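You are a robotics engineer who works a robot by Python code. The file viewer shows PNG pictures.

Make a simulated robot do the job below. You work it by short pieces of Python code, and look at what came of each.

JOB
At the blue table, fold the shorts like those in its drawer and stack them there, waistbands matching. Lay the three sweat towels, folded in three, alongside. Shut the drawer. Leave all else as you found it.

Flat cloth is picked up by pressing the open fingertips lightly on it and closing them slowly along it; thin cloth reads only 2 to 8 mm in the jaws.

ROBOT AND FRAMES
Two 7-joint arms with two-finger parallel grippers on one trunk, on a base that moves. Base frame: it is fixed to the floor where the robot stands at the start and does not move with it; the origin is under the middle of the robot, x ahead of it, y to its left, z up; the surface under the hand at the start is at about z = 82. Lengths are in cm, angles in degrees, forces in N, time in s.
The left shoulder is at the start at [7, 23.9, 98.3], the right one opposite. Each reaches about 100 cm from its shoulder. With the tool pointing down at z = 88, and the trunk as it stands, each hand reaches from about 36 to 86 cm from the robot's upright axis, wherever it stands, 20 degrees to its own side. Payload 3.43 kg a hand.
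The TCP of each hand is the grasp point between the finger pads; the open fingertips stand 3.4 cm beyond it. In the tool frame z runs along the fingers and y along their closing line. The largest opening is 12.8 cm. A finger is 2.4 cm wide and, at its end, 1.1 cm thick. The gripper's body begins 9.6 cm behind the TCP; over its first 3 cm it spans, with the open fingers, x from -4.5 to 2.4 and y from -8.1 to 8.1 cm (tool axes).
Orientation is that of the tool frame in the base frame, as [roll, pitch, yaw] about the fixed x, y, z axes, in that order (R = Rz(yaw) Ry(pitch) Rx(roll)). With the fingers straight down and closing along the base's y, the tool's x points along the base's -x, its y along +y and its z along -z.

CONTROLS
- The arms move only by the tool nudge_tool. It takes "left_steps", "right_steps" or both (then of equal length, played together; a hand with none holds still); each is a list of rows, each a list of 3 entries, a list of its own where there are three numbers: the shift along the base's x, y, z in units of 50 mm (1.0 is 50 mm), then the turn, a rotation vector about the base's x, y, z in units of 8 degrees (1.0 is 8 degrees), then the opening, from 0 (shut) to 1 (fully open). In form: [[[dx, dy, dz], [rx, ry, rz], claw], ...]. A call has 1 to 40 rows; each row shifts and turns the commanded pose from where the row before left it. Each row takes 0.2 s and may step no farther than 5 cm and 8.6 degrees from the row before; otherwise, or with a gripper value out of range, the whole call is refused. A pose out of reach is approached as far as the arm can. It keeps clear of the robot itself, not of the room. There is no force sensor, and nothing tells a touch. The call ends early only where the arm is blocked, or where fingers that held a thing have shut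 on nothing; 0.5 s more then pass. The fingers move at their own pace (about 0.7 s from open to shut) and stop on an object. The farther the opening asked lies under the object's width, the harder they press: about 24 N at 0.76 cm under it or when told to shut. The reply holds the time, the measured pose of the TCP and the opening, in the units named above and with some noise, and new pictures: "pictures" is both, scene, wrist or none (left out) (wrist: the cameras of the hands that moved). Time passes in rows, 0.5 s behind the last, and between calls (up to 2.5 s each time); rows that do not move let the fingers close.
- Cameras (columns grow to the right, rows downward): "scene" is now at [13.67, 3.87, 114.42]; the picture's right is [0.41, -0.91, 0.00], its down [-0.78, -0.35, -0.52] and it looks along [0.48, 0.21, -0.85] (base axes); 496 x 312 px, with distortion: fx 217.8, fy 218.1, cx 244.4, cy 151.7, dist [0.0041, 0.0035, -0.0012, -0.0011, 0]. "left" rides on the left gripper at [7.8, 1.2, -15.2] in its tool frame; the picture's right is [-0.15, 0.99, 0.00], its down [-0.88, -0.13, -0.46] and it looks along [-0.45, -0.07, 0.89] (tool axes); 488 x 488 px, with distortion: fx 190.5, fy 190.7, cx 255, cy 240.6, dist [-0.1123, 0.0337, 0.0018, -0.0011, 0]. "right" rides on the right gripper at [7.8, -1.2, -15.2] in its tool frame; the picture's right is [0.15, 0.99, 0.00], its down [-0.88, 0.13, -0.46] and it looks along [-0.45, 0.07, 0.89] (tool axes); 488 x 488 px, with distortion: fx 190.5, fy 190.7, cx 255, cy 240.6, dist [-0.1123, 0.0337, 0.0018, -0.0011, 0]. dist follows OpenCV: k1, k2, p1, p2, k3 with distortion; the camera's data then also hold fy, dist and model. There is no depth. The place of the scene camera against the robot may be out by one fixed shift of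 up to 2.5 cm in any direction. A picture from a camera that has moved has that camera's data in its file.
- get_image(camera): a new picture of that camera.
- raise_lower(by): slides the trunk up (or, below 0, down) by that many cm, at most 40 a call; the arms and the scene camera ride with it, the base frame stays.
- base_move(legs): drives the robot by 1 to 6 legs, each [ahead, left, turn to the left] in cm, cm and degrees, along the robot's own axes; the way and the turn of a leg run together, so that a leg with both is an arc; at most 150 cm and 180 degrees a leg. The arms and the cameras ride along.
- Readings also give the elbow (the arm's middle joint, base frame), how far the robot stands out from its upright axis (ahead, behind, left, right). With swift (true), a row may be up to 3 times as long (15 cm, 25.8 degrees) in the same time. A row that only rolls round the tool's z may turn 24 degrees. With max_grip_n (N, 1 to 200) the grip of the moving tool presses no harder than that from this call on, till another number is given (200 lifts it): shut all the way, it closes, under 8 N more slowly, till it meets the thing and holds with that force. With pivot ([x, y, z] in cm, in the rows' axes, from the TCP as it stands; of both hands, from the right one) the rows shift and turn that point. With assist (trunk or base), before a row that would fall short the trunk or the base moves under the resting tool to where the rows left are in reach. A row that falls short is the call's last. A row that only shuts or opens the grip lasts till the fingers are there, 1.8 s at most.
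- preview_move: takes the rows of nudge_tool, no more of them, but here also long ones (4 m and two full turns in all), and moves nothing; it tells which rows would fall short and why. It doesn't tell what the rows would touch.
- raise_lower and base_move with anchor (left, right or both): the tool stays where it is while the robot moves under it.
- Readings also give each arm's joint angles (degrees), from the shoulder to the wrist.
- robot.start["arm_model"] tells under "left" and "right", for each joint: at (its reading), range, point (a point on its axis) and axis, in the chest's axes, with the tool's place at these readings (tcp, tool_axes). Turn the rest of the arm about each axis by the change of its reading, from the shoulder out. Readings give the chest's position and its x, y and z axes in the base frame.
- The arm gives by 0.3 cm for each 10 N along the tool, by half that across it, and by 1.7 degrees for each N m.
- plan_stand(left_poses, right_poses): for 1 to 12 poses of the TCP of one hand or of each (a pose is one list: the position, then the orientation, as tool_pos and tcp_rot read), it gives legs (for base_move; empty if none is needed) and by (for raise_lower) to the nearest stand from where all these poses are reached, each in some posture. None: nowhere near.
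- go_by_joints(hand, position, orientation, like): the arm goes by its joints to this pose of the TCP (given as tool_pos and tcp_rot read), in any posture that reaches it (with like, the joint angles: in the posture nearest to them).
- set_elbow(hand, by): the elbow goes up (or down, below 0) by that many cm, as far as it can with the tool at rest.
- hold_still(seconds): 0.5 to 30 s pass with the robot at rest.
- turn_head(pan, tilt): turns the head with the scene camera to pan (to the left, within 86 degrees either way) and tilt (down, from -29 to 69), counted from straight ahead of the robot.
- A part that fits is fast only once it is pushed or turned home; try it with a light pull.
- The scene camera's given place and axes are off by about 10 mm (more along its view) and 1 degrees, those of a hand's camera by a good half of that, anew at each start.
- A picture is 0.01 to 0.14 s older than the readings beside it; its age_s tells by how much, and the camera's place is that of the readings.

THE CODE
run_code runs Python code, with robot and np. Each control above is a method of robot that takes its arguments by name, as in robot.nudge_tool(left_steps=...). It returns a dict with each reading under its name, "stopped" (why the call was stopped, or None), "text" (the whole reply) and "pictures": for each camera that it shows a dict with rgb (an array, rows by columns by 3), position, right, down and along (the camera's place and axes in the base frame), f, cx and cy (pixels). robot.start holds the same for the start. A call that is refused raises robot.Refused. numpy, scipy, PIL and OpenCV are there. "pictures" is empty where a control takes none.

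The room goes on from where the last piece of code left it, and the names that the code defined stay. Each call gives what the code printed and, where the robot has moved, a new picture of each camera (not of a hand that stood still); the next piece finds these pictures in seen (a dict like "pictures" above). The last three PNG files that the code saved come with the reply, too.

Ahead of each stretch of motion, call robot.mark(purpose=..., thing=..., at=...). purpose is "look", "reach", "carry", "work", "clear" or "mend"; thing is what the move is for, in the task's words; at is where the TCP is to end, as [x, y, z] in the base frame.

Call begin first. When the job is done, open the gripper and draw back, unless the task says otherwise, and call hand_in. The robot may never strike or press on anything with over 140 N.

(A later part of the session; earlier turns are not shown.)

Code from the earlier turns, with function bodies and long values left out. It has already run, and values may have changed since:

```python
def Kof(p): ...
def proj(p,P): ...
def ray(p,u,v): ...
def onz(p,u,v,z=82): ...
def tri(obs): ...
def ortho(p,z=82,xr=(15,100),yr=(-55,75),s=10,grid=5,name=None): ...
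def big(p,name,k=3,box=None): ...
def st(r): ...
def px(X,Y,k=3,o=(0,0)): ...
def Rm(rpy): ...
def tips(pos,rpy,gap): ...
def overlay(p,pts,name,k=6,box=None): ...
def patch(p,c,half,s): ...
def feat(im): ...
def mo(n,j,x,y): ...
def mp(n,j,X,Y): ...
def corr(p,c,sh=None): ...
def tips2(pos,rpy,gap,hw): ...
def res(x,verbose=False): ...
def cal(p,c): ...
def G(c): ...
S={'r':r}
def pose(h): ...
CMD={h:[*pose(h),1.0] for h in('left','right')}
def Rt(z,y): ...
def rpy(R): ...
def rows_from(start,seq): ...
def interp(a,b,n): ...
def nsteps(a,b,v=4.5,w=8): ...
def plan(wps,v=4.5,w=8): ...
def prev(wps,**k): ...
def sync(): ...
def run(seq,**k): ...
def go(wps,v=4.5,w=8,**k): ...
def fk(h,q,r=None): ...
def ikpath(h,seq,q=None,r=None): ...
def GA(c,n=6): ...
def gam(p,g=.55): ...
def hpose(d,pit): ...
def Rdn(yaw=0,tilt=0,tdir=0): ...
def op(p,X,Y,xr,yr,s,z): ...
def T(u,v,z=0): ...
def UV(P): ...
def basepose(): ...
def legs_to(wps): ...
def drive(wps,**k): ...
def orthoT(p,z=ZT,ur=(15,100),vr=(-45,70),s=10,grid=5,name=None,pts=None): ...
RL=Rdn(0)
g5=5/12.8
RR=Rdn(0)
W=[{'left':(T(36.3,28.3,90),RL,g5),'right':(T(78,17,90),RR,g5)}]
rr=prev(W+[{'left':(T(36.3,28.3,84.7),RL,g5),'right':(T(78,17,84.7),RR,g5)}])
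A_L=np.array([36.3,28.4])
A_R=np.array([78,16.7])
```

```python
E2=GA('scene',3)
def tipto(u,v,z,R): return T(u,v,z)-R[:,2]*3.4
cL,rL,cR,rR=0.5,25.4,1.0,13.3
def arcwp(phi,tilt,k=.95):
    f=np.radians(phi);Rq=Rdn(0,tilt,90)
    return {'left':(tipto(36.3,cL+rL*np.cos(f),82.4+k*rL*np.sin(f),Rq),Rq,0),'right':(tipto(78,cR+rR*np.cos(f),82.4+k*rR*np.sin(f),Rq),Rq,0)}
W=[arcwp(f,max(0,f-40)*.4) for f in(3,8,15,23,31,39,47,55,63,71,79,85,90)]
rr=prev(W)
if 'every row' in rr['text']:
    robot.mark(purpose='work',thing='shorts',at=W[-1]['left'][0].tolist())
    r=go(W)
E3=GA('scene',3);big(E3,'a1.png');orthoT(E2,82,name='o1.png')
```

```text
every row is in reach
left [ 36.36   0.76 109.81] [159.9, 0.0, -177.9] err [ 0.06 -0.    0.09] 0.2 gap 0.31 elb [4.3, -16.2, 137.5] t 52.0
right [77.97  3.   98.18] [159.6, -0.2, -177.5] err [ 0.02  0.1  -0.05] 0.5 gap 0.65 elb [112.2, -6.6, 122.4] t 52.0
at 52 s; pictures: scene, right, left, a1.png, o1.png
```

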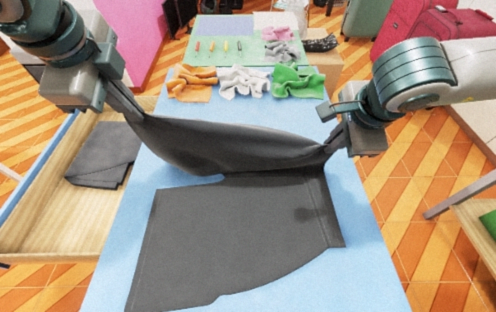

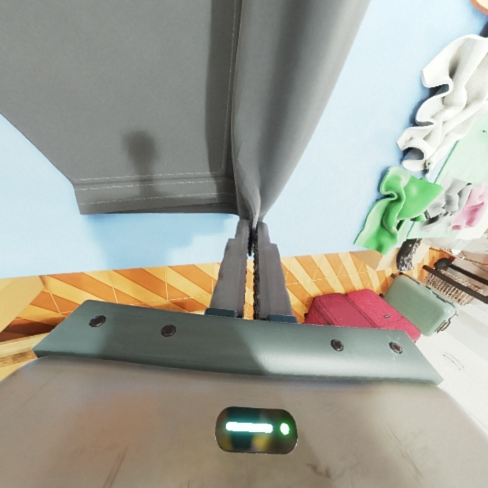

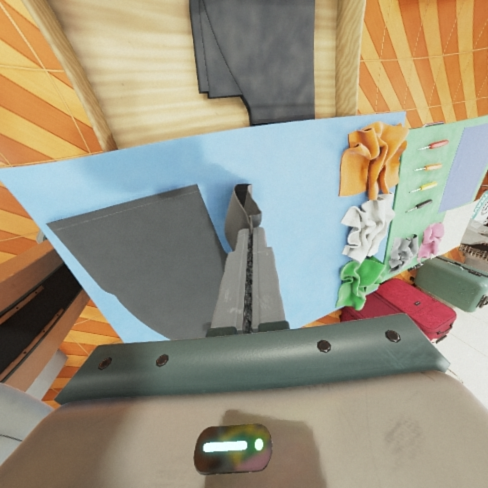

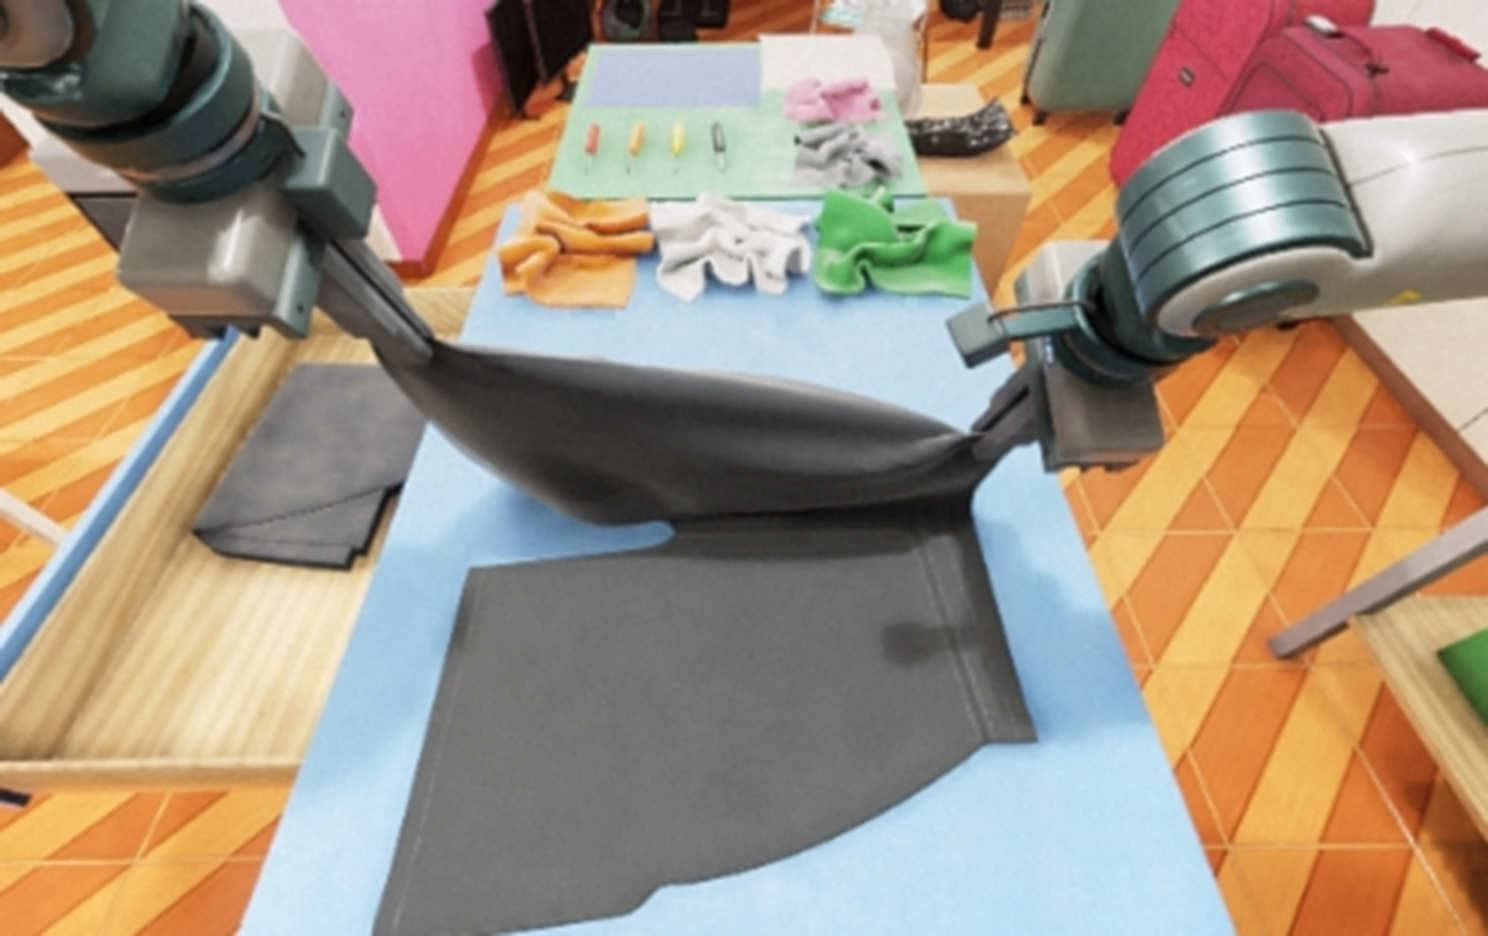

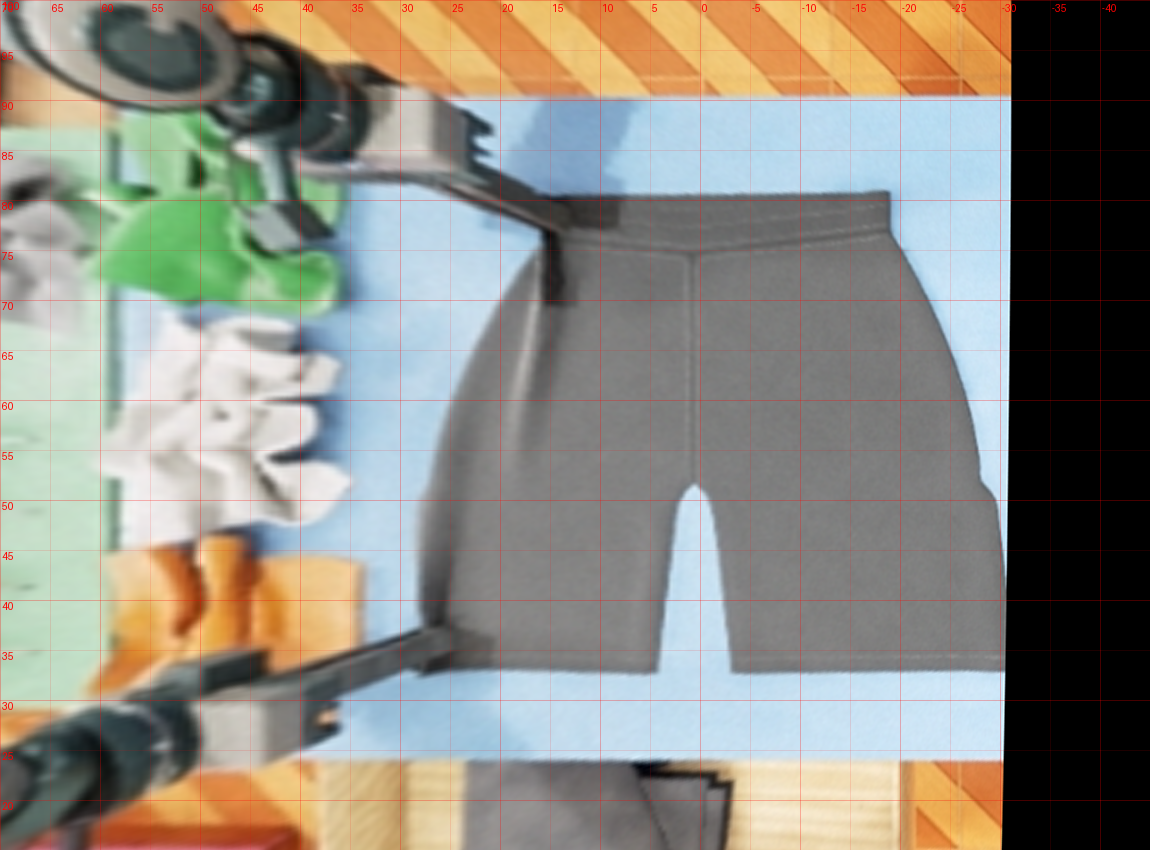

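```python
orthoT(E3,82,name='o1.png')
robot.mark(purpose='work',thing='shorts',at=CMD['left'][0].tolist())
keep={h:list(CMD[h]) for h in CMD}
r=robot.raise_lower(by=10,anchor='both');S['r']=r;st(r)
r=robot.base_move(legs=[[-24,0,0]],anchor='both');S['r']=r;st(r);sync()
for h in CMD: print(h,np.round(CMD[h][0]-keep[h][0],2),r[h+'_joint angles'])
E4=GA('scene',3);orthoT(E4,82,name='o2.png')
```

```text
stopped: None | clock: 54.8 | left_tool_pos: [36.43, 0.68, 109.82] | left_tcp_rot: [159.9, 0.0, -177.9] | left_finger_gap: 0.31 | right_tool_pos: [77.97, 2.94, 98.09] | right_tcp_rot: [159.7, -0.2, -177.5] | right_finger_gap: 0.65 | robot x, y, heading: [58.98, -45.91, 92.4] | chest position: [59.07, -45.13, 128.17]
stopped: None | clock: 60.3 | left_tool_pos: [36.34, 0.81, 109.8] | left_tcp_rot: [159.9, 0.0, -177.9] | left_finger_gap: 0.31 | right_tool_pos: [77.95, 3.09, 98.1] | right_tcp_rot: [160.0, -0.2, -177.5] | right_finger_gap: 0.65 | robot x, y, heading: [59.96, -69.36, 92.5] | chest position: [60.05, -68.8, 128.47]
left [0.04 0.05 0.08] [110.9, 35.4, -115.9, 97.8, 86.8, -64.5, -27.3]
right [ 0.    0.19 -0.13] [88.8, 37.4, -100.4, 95.5, -110.4, 68.9, -26.5]
at 61 s; pictures: scene, o1.png, o2.png
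```

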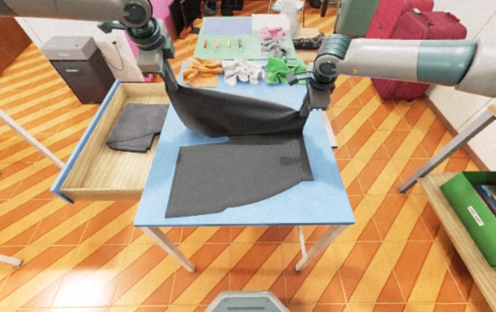

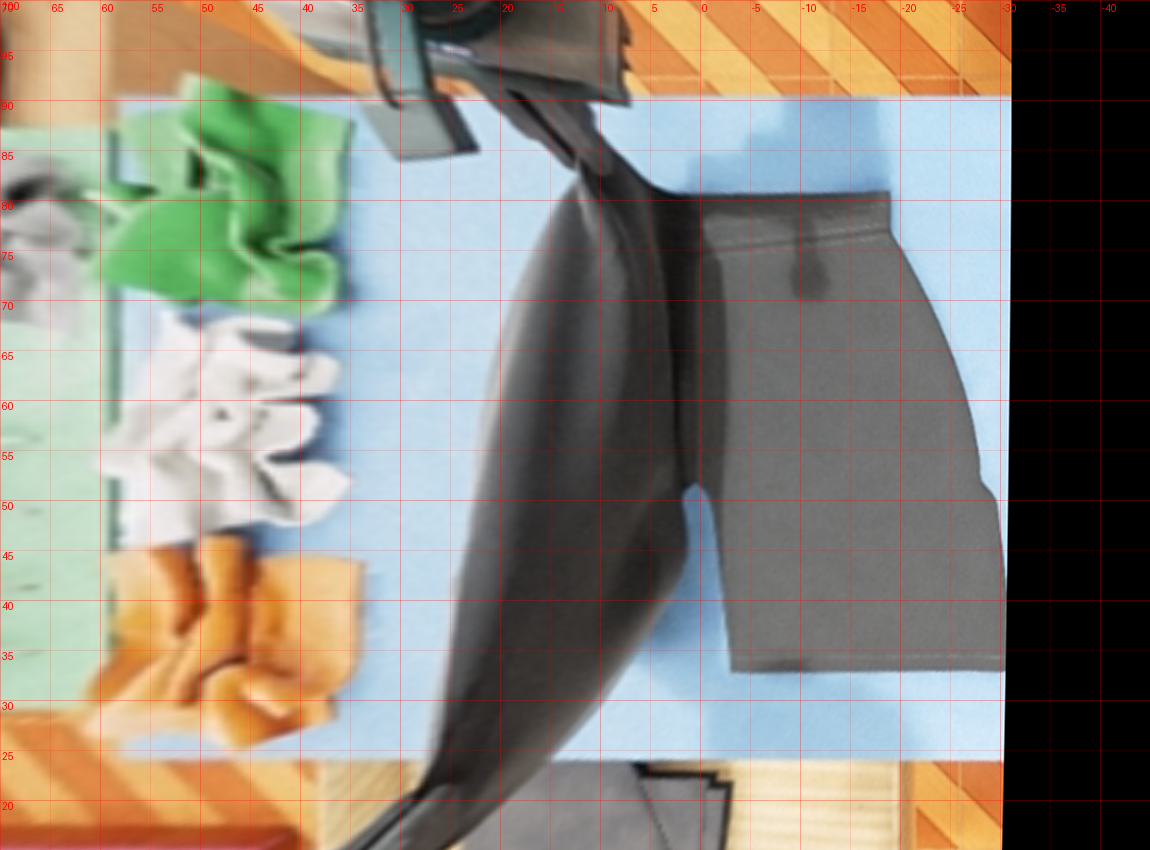

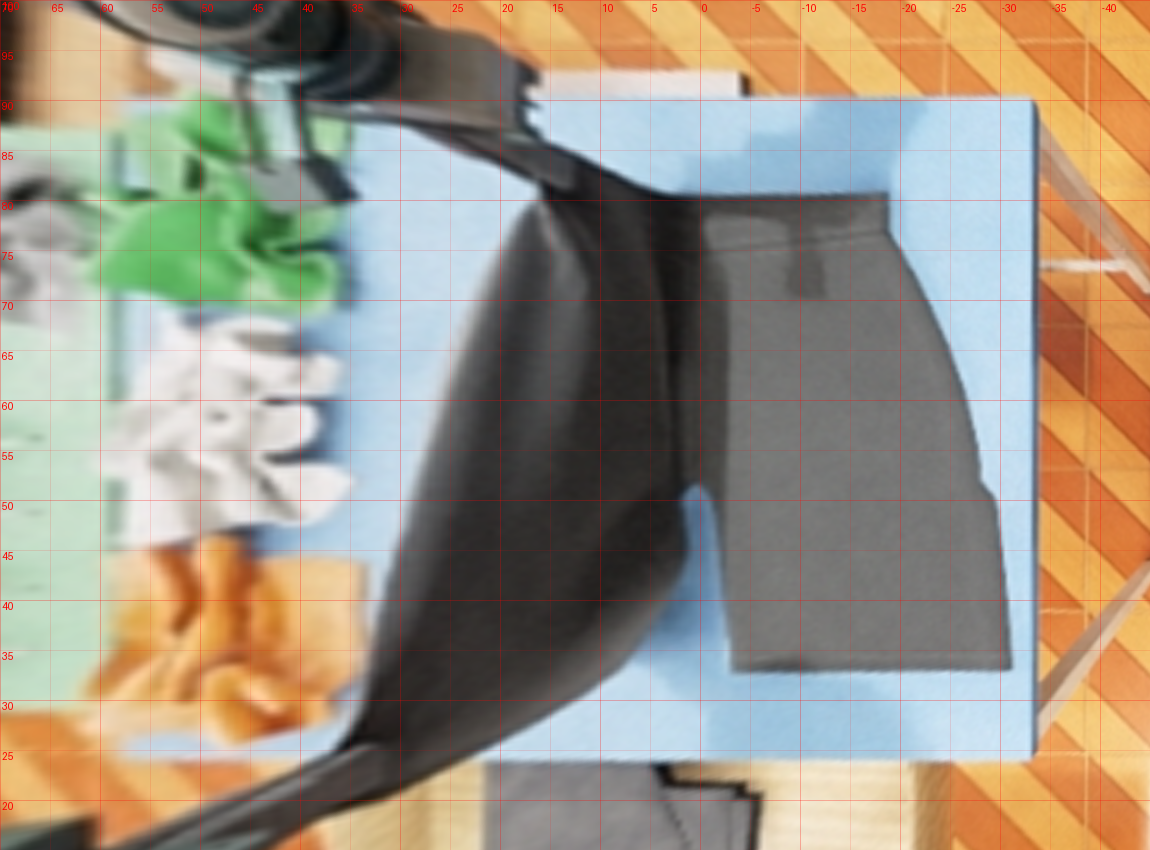

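```python
big(gam(GA('scene'),.45),'a1.png',8,(140,60,330,180));big(gam(GA('left'),.45),'a2.png',6,(140,150,340,330));big(gam(GA('right'),.5),'a3.png',4,(100,0,400,270))
```

```text
at 61 s; pictures: a1.png, a2.png, a3.png
```

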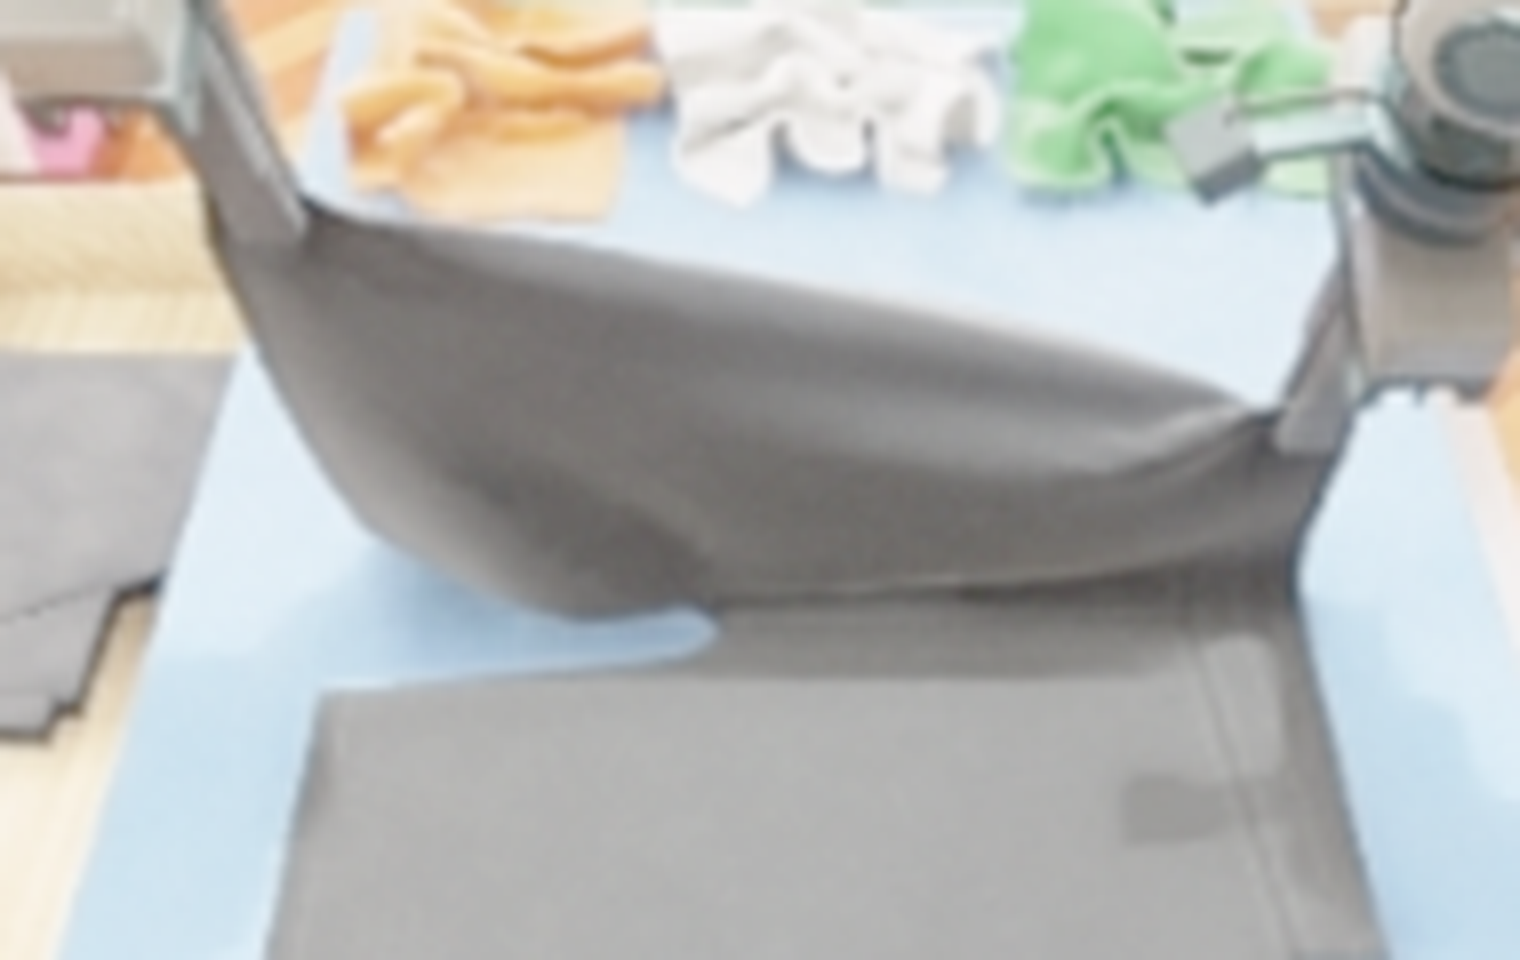

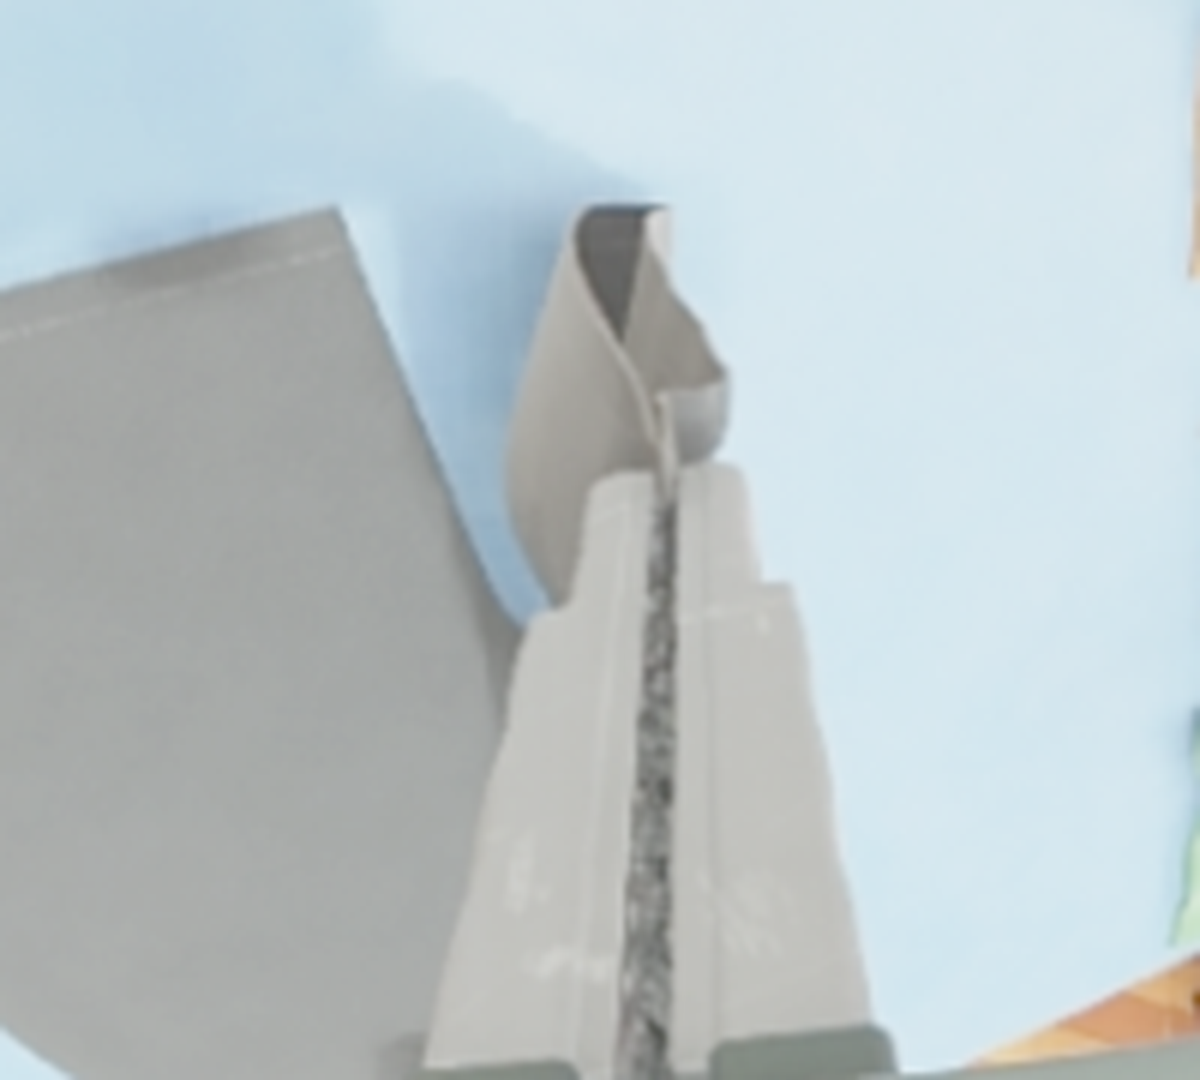

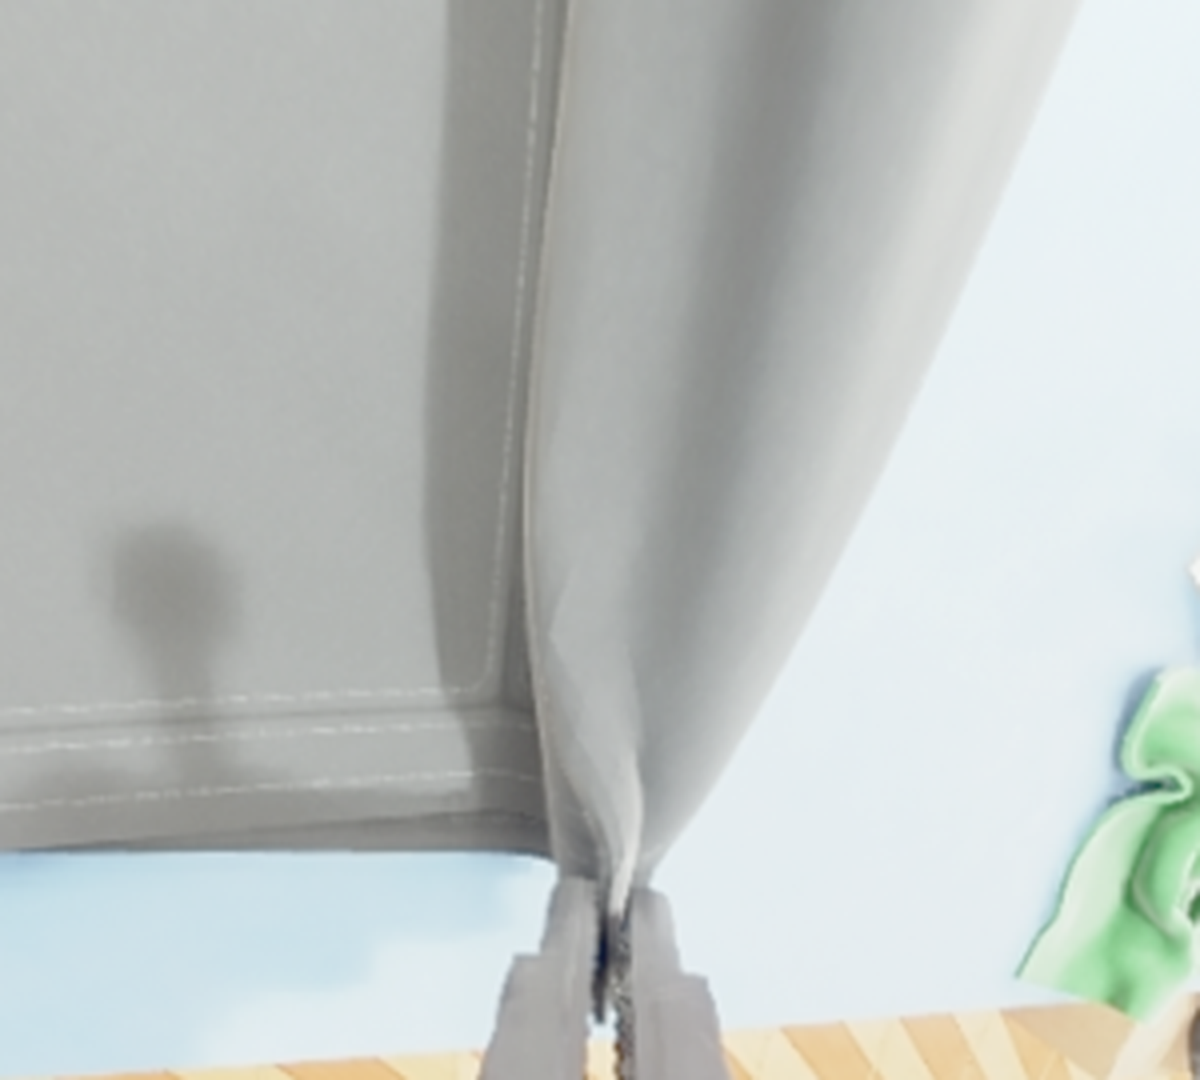

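```python
def arc2(phi,tilt):
    f=np.radians(phi);Rq=Rdn(0,tilt,90);s_=(phi-90)/90
    return {'left':(tipto(36.3-.3*s_,cL+(rL+1.0*s_)*np.cos(f),82.4+1.2*s_+.95*rL*np.sin(f),Rq),Rq,0),'right':(tipto(78+.2*s_,cR+(rR+.6*s_)*np.cos(f),82.4+1.2*s_+.95*rR*np.sin(f),Rq),Rq,0)}
W=[arc2(f,20+(f-90)/3) for f in(95,102,109,116,123,130,137,144,151,158,164,169,173)]
rr=prev(W+[arc2(180,50)])
if 'every row' in rr['text']:
    robot.mark(purpose='work',thing='shorts',at=arc2(180,50)['left'][0].tolist())
    r=go(W)
    E5=GA('scene',4);big(gam(E5),'a1.png',7,(130,90,350,250));orthoT(gam(E5),82.5,(20,95),(-40,20),14,name='o1.png')
```

```text
left hand would fall short: row 8, 9, 10, 11, 12 (row 8: joint 4 at its end (1 is at the shoulder); short by 2.8 cm and 2.0 degrees; another posture of the arm reaches the last pose; with assist the robot looks for a place from which the rows are in reach)
right hand would fall short: row 11, 12, 13, 14 (row 11: joint 5 at its end (1 is at the shoulder); short by 0.9 cm and 1.0 degrees; another posture of the arm reaches the last pose; with assist the robot looks for a place from which the rows are in reach)
at 61 s; pictures: scene
```

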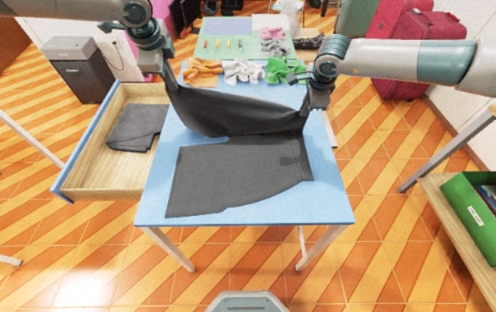

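```python
phis=(95,102,109,116,123,130,137,144,151,158,164,169,173)
for tmax in(40,35,30):
    tl=lambda f:20+(tmax-20)*max(0,(f-150)/30)
    W=[arc2(f,tl(f)) for f in phis];e=arc2(180,tmax)
    out={h:(e[h][0]+T(0,-4,2.5),None,.2) for h in e}
    print(tmax);rr=prev(W+[e,out])
    if 'every row' in rr['text']: break
```

```text
40
left hand would fall short: row 11, 12, 15, 16 (row 11: joint 4 at its end (1 is at the shoulder); short by 0.9 cm and 2.0 degrees; the last pose is in reach with the trunk moved by 5.0 cm; with assist the robot looks for a place from which the rows are in reach)
right hand would fall short: row 16 (row 16: joint 5 at its end (1 is at the shoulder); short by 1.6 cm and 0.0 degrees; another posture of the arm reaches the last pose; with assist the robot looks for a place from which the rows are in reach)
35
left hand would fall short: row 15, 16 (row 15: joint 4 at its end (1 is at the shoulder); short by 1.0 cm and 0.0 degrees; the last pose is in reach with the trunk moved by 5.0 cm; with assist the robot looks for a place from which the rows are in reach)
30
left hand would fall short: row 15, 16 (row 15: joint 4 at its end (1 is at the shoulder); short by 0.3 cm and 0.0 degrees; the last pose is in reach with the trunk moved by 5.0 cm; with assist the robot looks for a place from which the rows are in reach)
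at 61 s; pictures: scene
```

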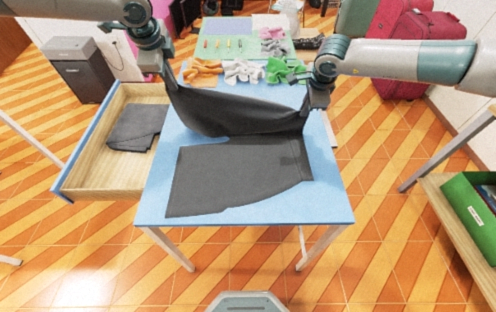

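```python
robot.mark(purpose='work',thing='shorts',at=arc2(180,30)['left'][0].tolist())
r=go(W)
E5=GA('scene',4);big(gam(E5),'a1.png',7,(130,90,350,250));orthoT(gam(E5),82.5,(20,95),(-40,20),14,name='o1.png')
```

```text
left [ 37.19 -25.9   89.5 ] [152.2, 0.1, -178.0] err [ 0.13 -0.13  0.04] 0.3 gap 0.31 elb [6.7, -32.3, 123.4] t 63.9
right [ 78.6  -11.34  88.12] [152.3, -0.1, -177.5] err [-0.09 -0.09  0.06] 0.3 gap 0.65 elb [110.6, -29.11, 119.9] t 63.9
at 64 s; pictures: scene, right, left, a1.png, o1.png
```

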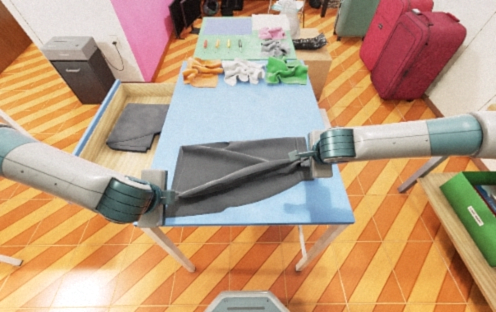

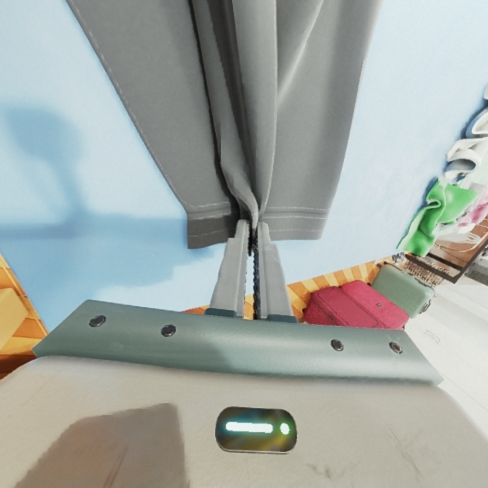

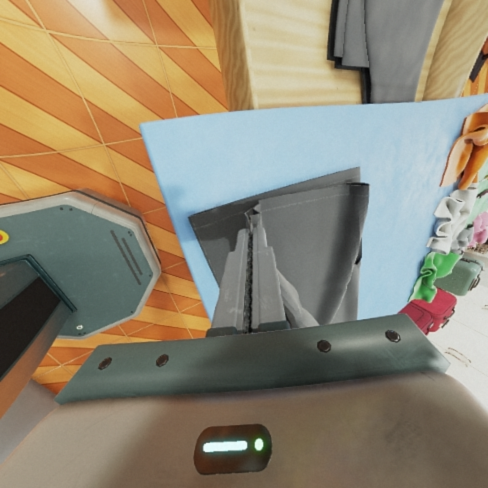

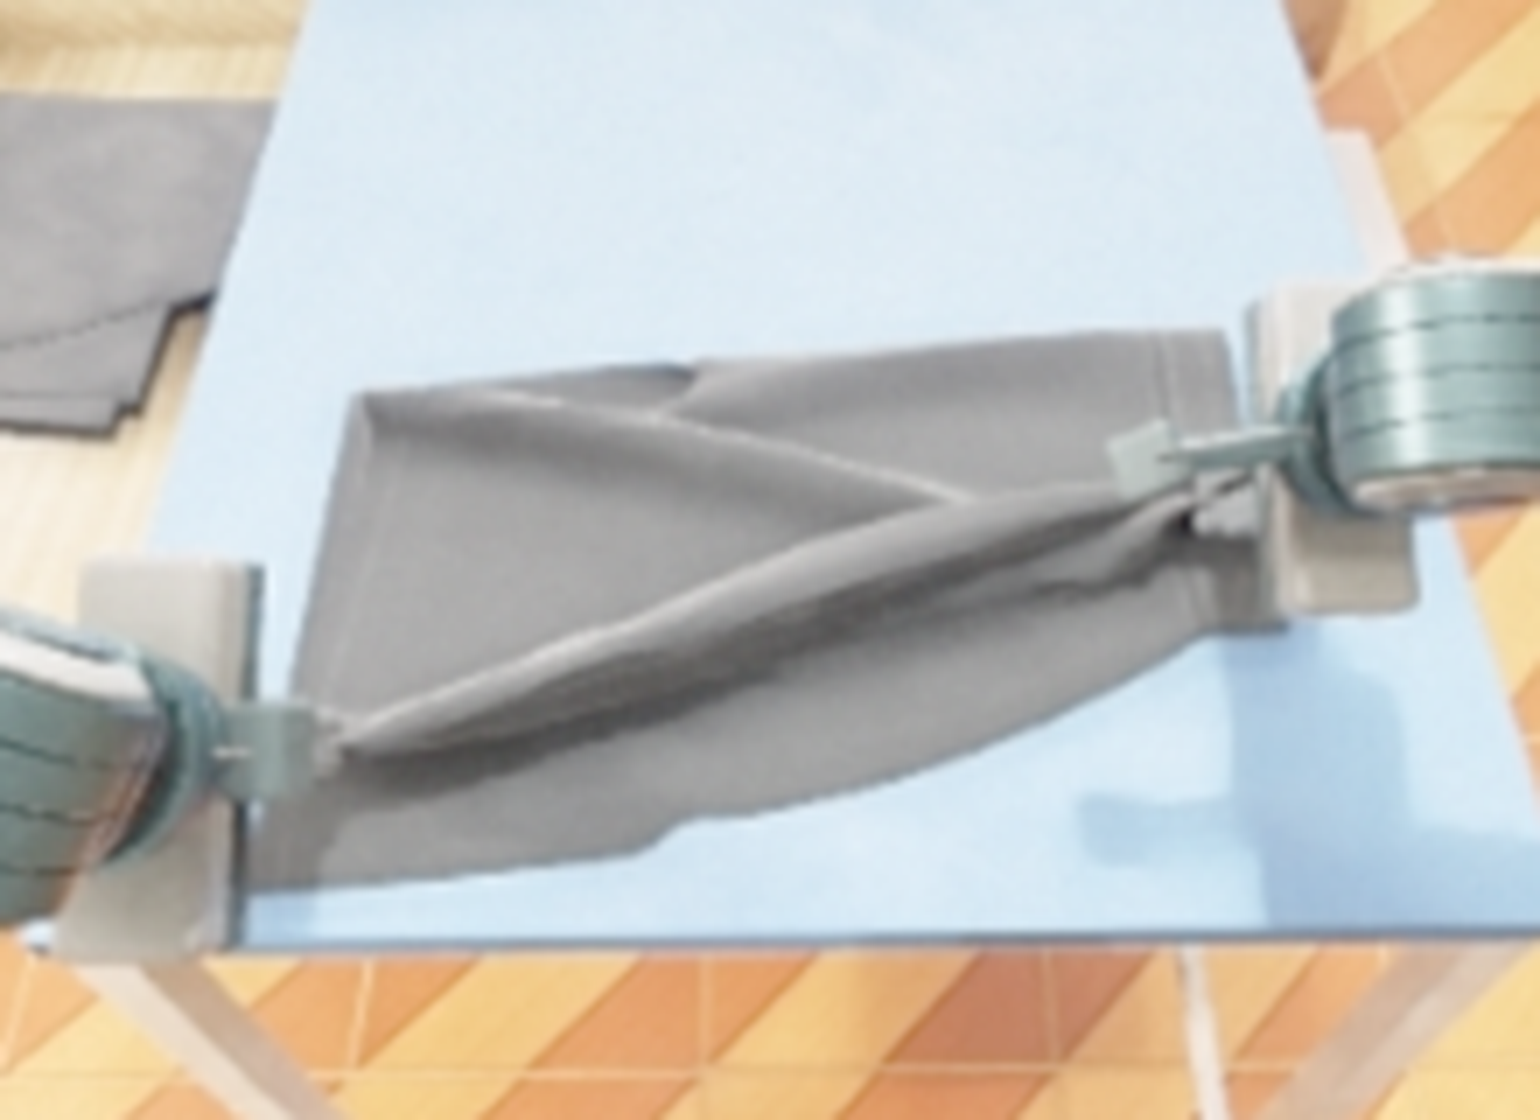

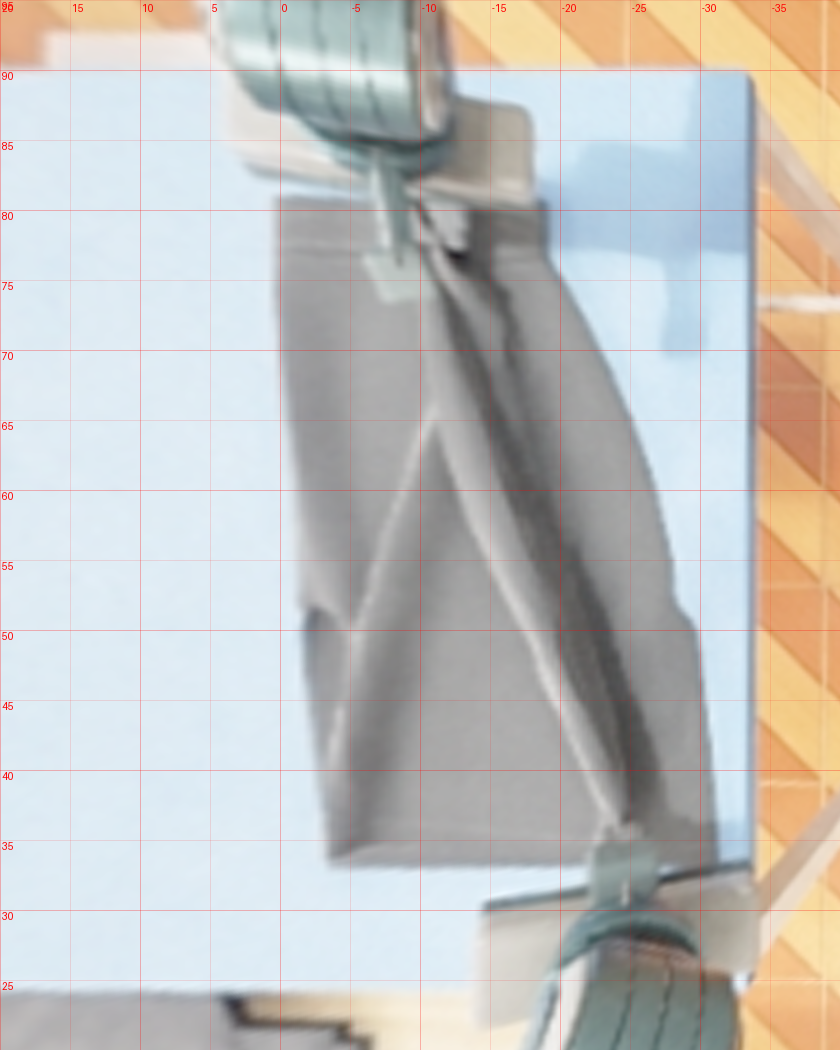

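```python
def both(uL,vL,zL,uR,vR,zR,R,g,**k): return dict(left=(tipto(uL,vL,zL,R),R,g),right=(tipto(uR,vR,zR,R),R,g),**k)
R30=Rdn(0,30,90);R18=Rdn(0,18,90);R10=Rdn(0,10,90)
W=[both(36,-26,83.7,78.2,-13,83.7,R30,0,n=2),both(36,-27,83.9,78.2,-14,83.9,R30,.14,n=3),both(36,-33,83.7,78.2,-20,83.7,R18,.14,n=5),both(36,-34,89,78.2,-21,89,Rdn(0),.3,n=2)]
rr=prev(W)
if 'every row' in rr['text']:
    r=go(W[:1]);robot.mark(purpose='clear',thing='shorts',at=W[-1]['left'][0].tolist());r=go(W[1:])
    E6=GA('scene',4);big(gam(E6),'a1.png',7,(130,90,350,250));orthoT(gam(E6),82.5,(20,95),(-40,20),14,name='o1.png')
```

```text
left hand would fall short: row 8, 9, 10 (row 8: joint 4 at its end (1 is at the shoulder); short by 0.6 cm and 1.0 degrees; another posture of the arm reaches the last pose; with assist the robot looks for a place from which the rows are in reach)
at 64 s; pictures: scene
```

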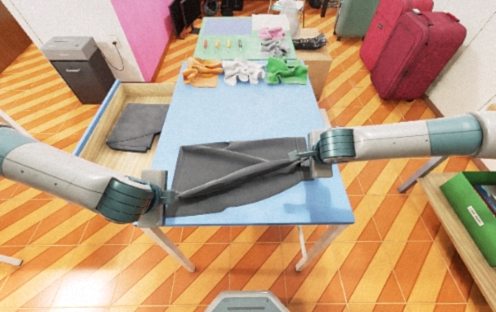

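```python
R26=Rdn(0,26,90);R6=Rdn(0,6,90)
W=[both(36,-26,83.7,78.2,-13,83.7,R30,0,n=2),both(36,-27,83.9,78.2,-14,83.9,R26,.14,n=3),both(36,-33,83.5,78.2,-20,83.5,R6,.14,n=5),both(36,-33,89,78.2,-21,89,Rdn(0),.3,n=2)]
rr=prev(W)
if 'every row' in rr['text']:
    r=go(W[:1]);robot.mark(purpose='clear',thing='shorts',at=W[-1]['left'][0].tolist());r=go(W[1:])
    E6=GA('scene',4);big(gam(E6),'a1.png',7,(130,90,350,250));orthoT(gam(E6),82.5,(20,95),(-40,20),14,name='o1.png')
```

```text
every row is in reach
left [ 37.2  -26.42  86.71] [149.9, 0.1, -177.7] err [ 0.14 -0.15  0.07] 0.2 gap 0.31 elb [6.5, -33.5, 119.3] t 65.0
right [ 78.64 -11.78  86.75] [150.1, 0.0, -177.5] err [-0.08 -0.16  0.11] 0.3 gap 0.65 elb [110.6, -29.4, 118.6] t 65.0
left [ 37.33 -31.61  92.49] [179.8, 0.1, -177.6] err [ 0.06 -0.05  0.09] 0.3 gap 3.82 elb [5.6, -32.9, 128.0] t 67.6
right [ 79.01 -17.96  92.47] [179.9, 0.0, -177.8] err [ 0.05 -0.05  0.07] 0.1 gap 3.85 elb [110.4, -28.0, 124.7] t 67.6
at 68 s; pictures: scene, right, left, a1.png, o1.png
```

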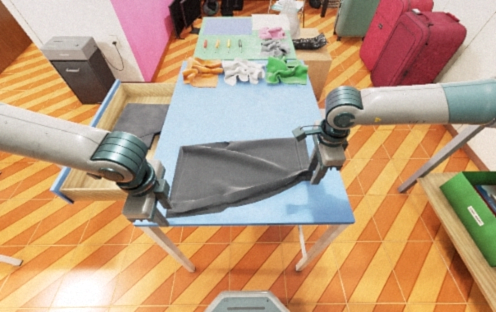

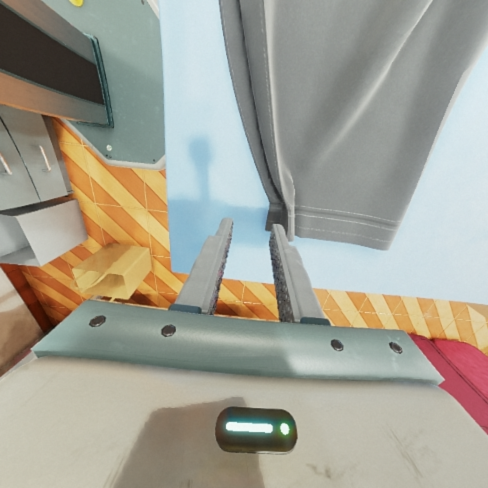

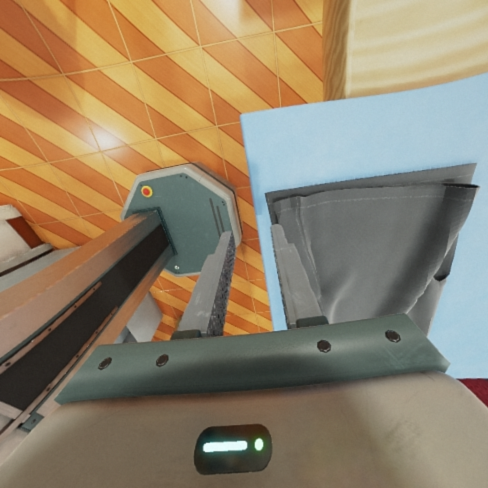

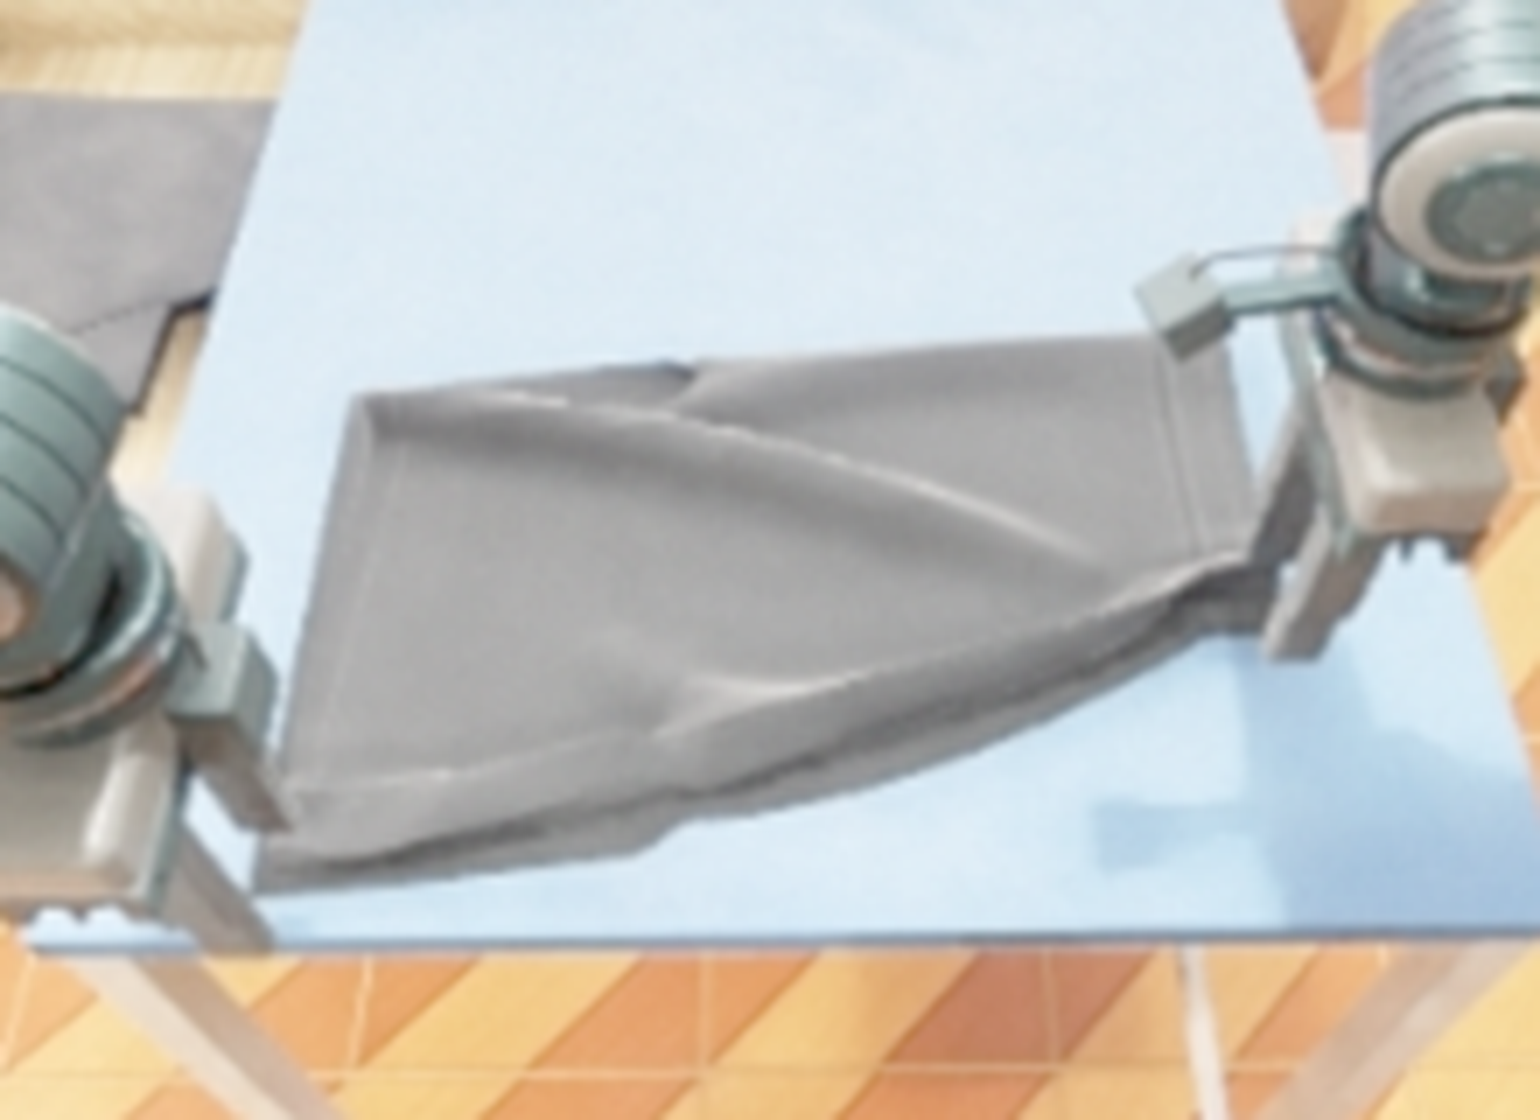

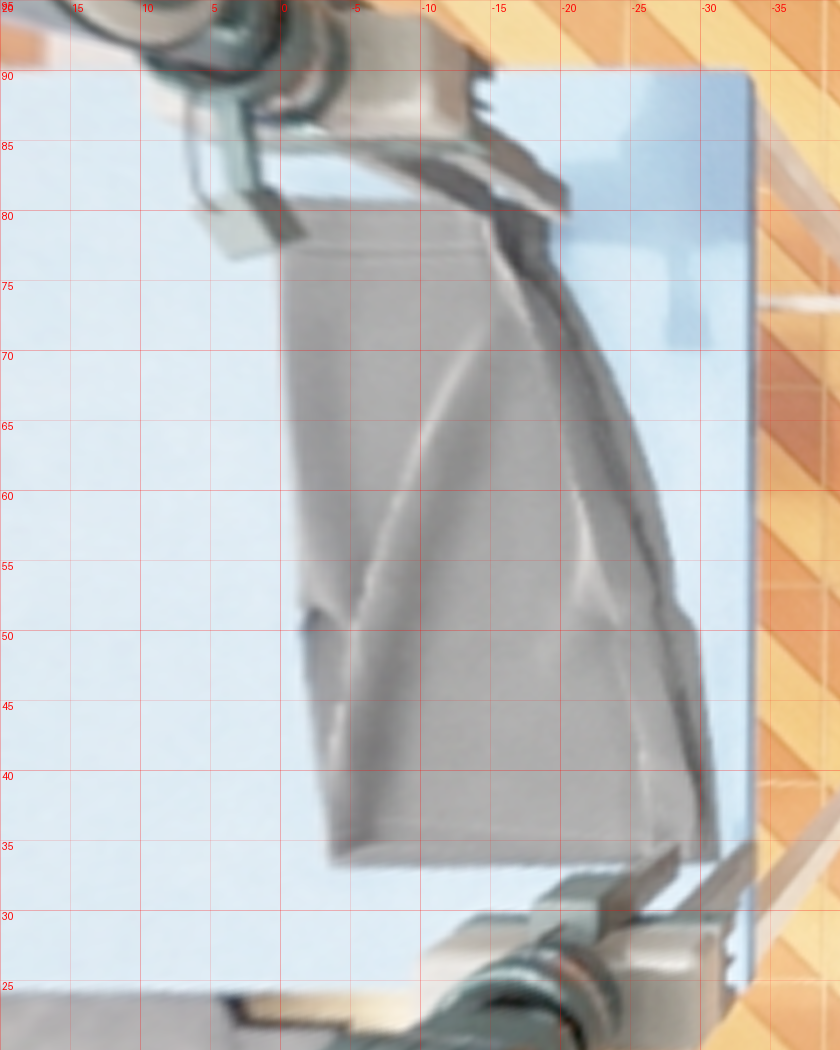

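```python
L6=GA('left',4);R6p=GA('right',4)
orthoT(gam(L6),82.7,(28,68),(-38,6),24,name='o1.png');orthoT(gam(R6p,.8),82.7,(48,88),(-38,6),24,name='o2.png');big(gam(L6),'a1.png',6,(250,140,488,340))
```

```text
at 68 s; pictures: o1.png, o2.png, a1.png
```

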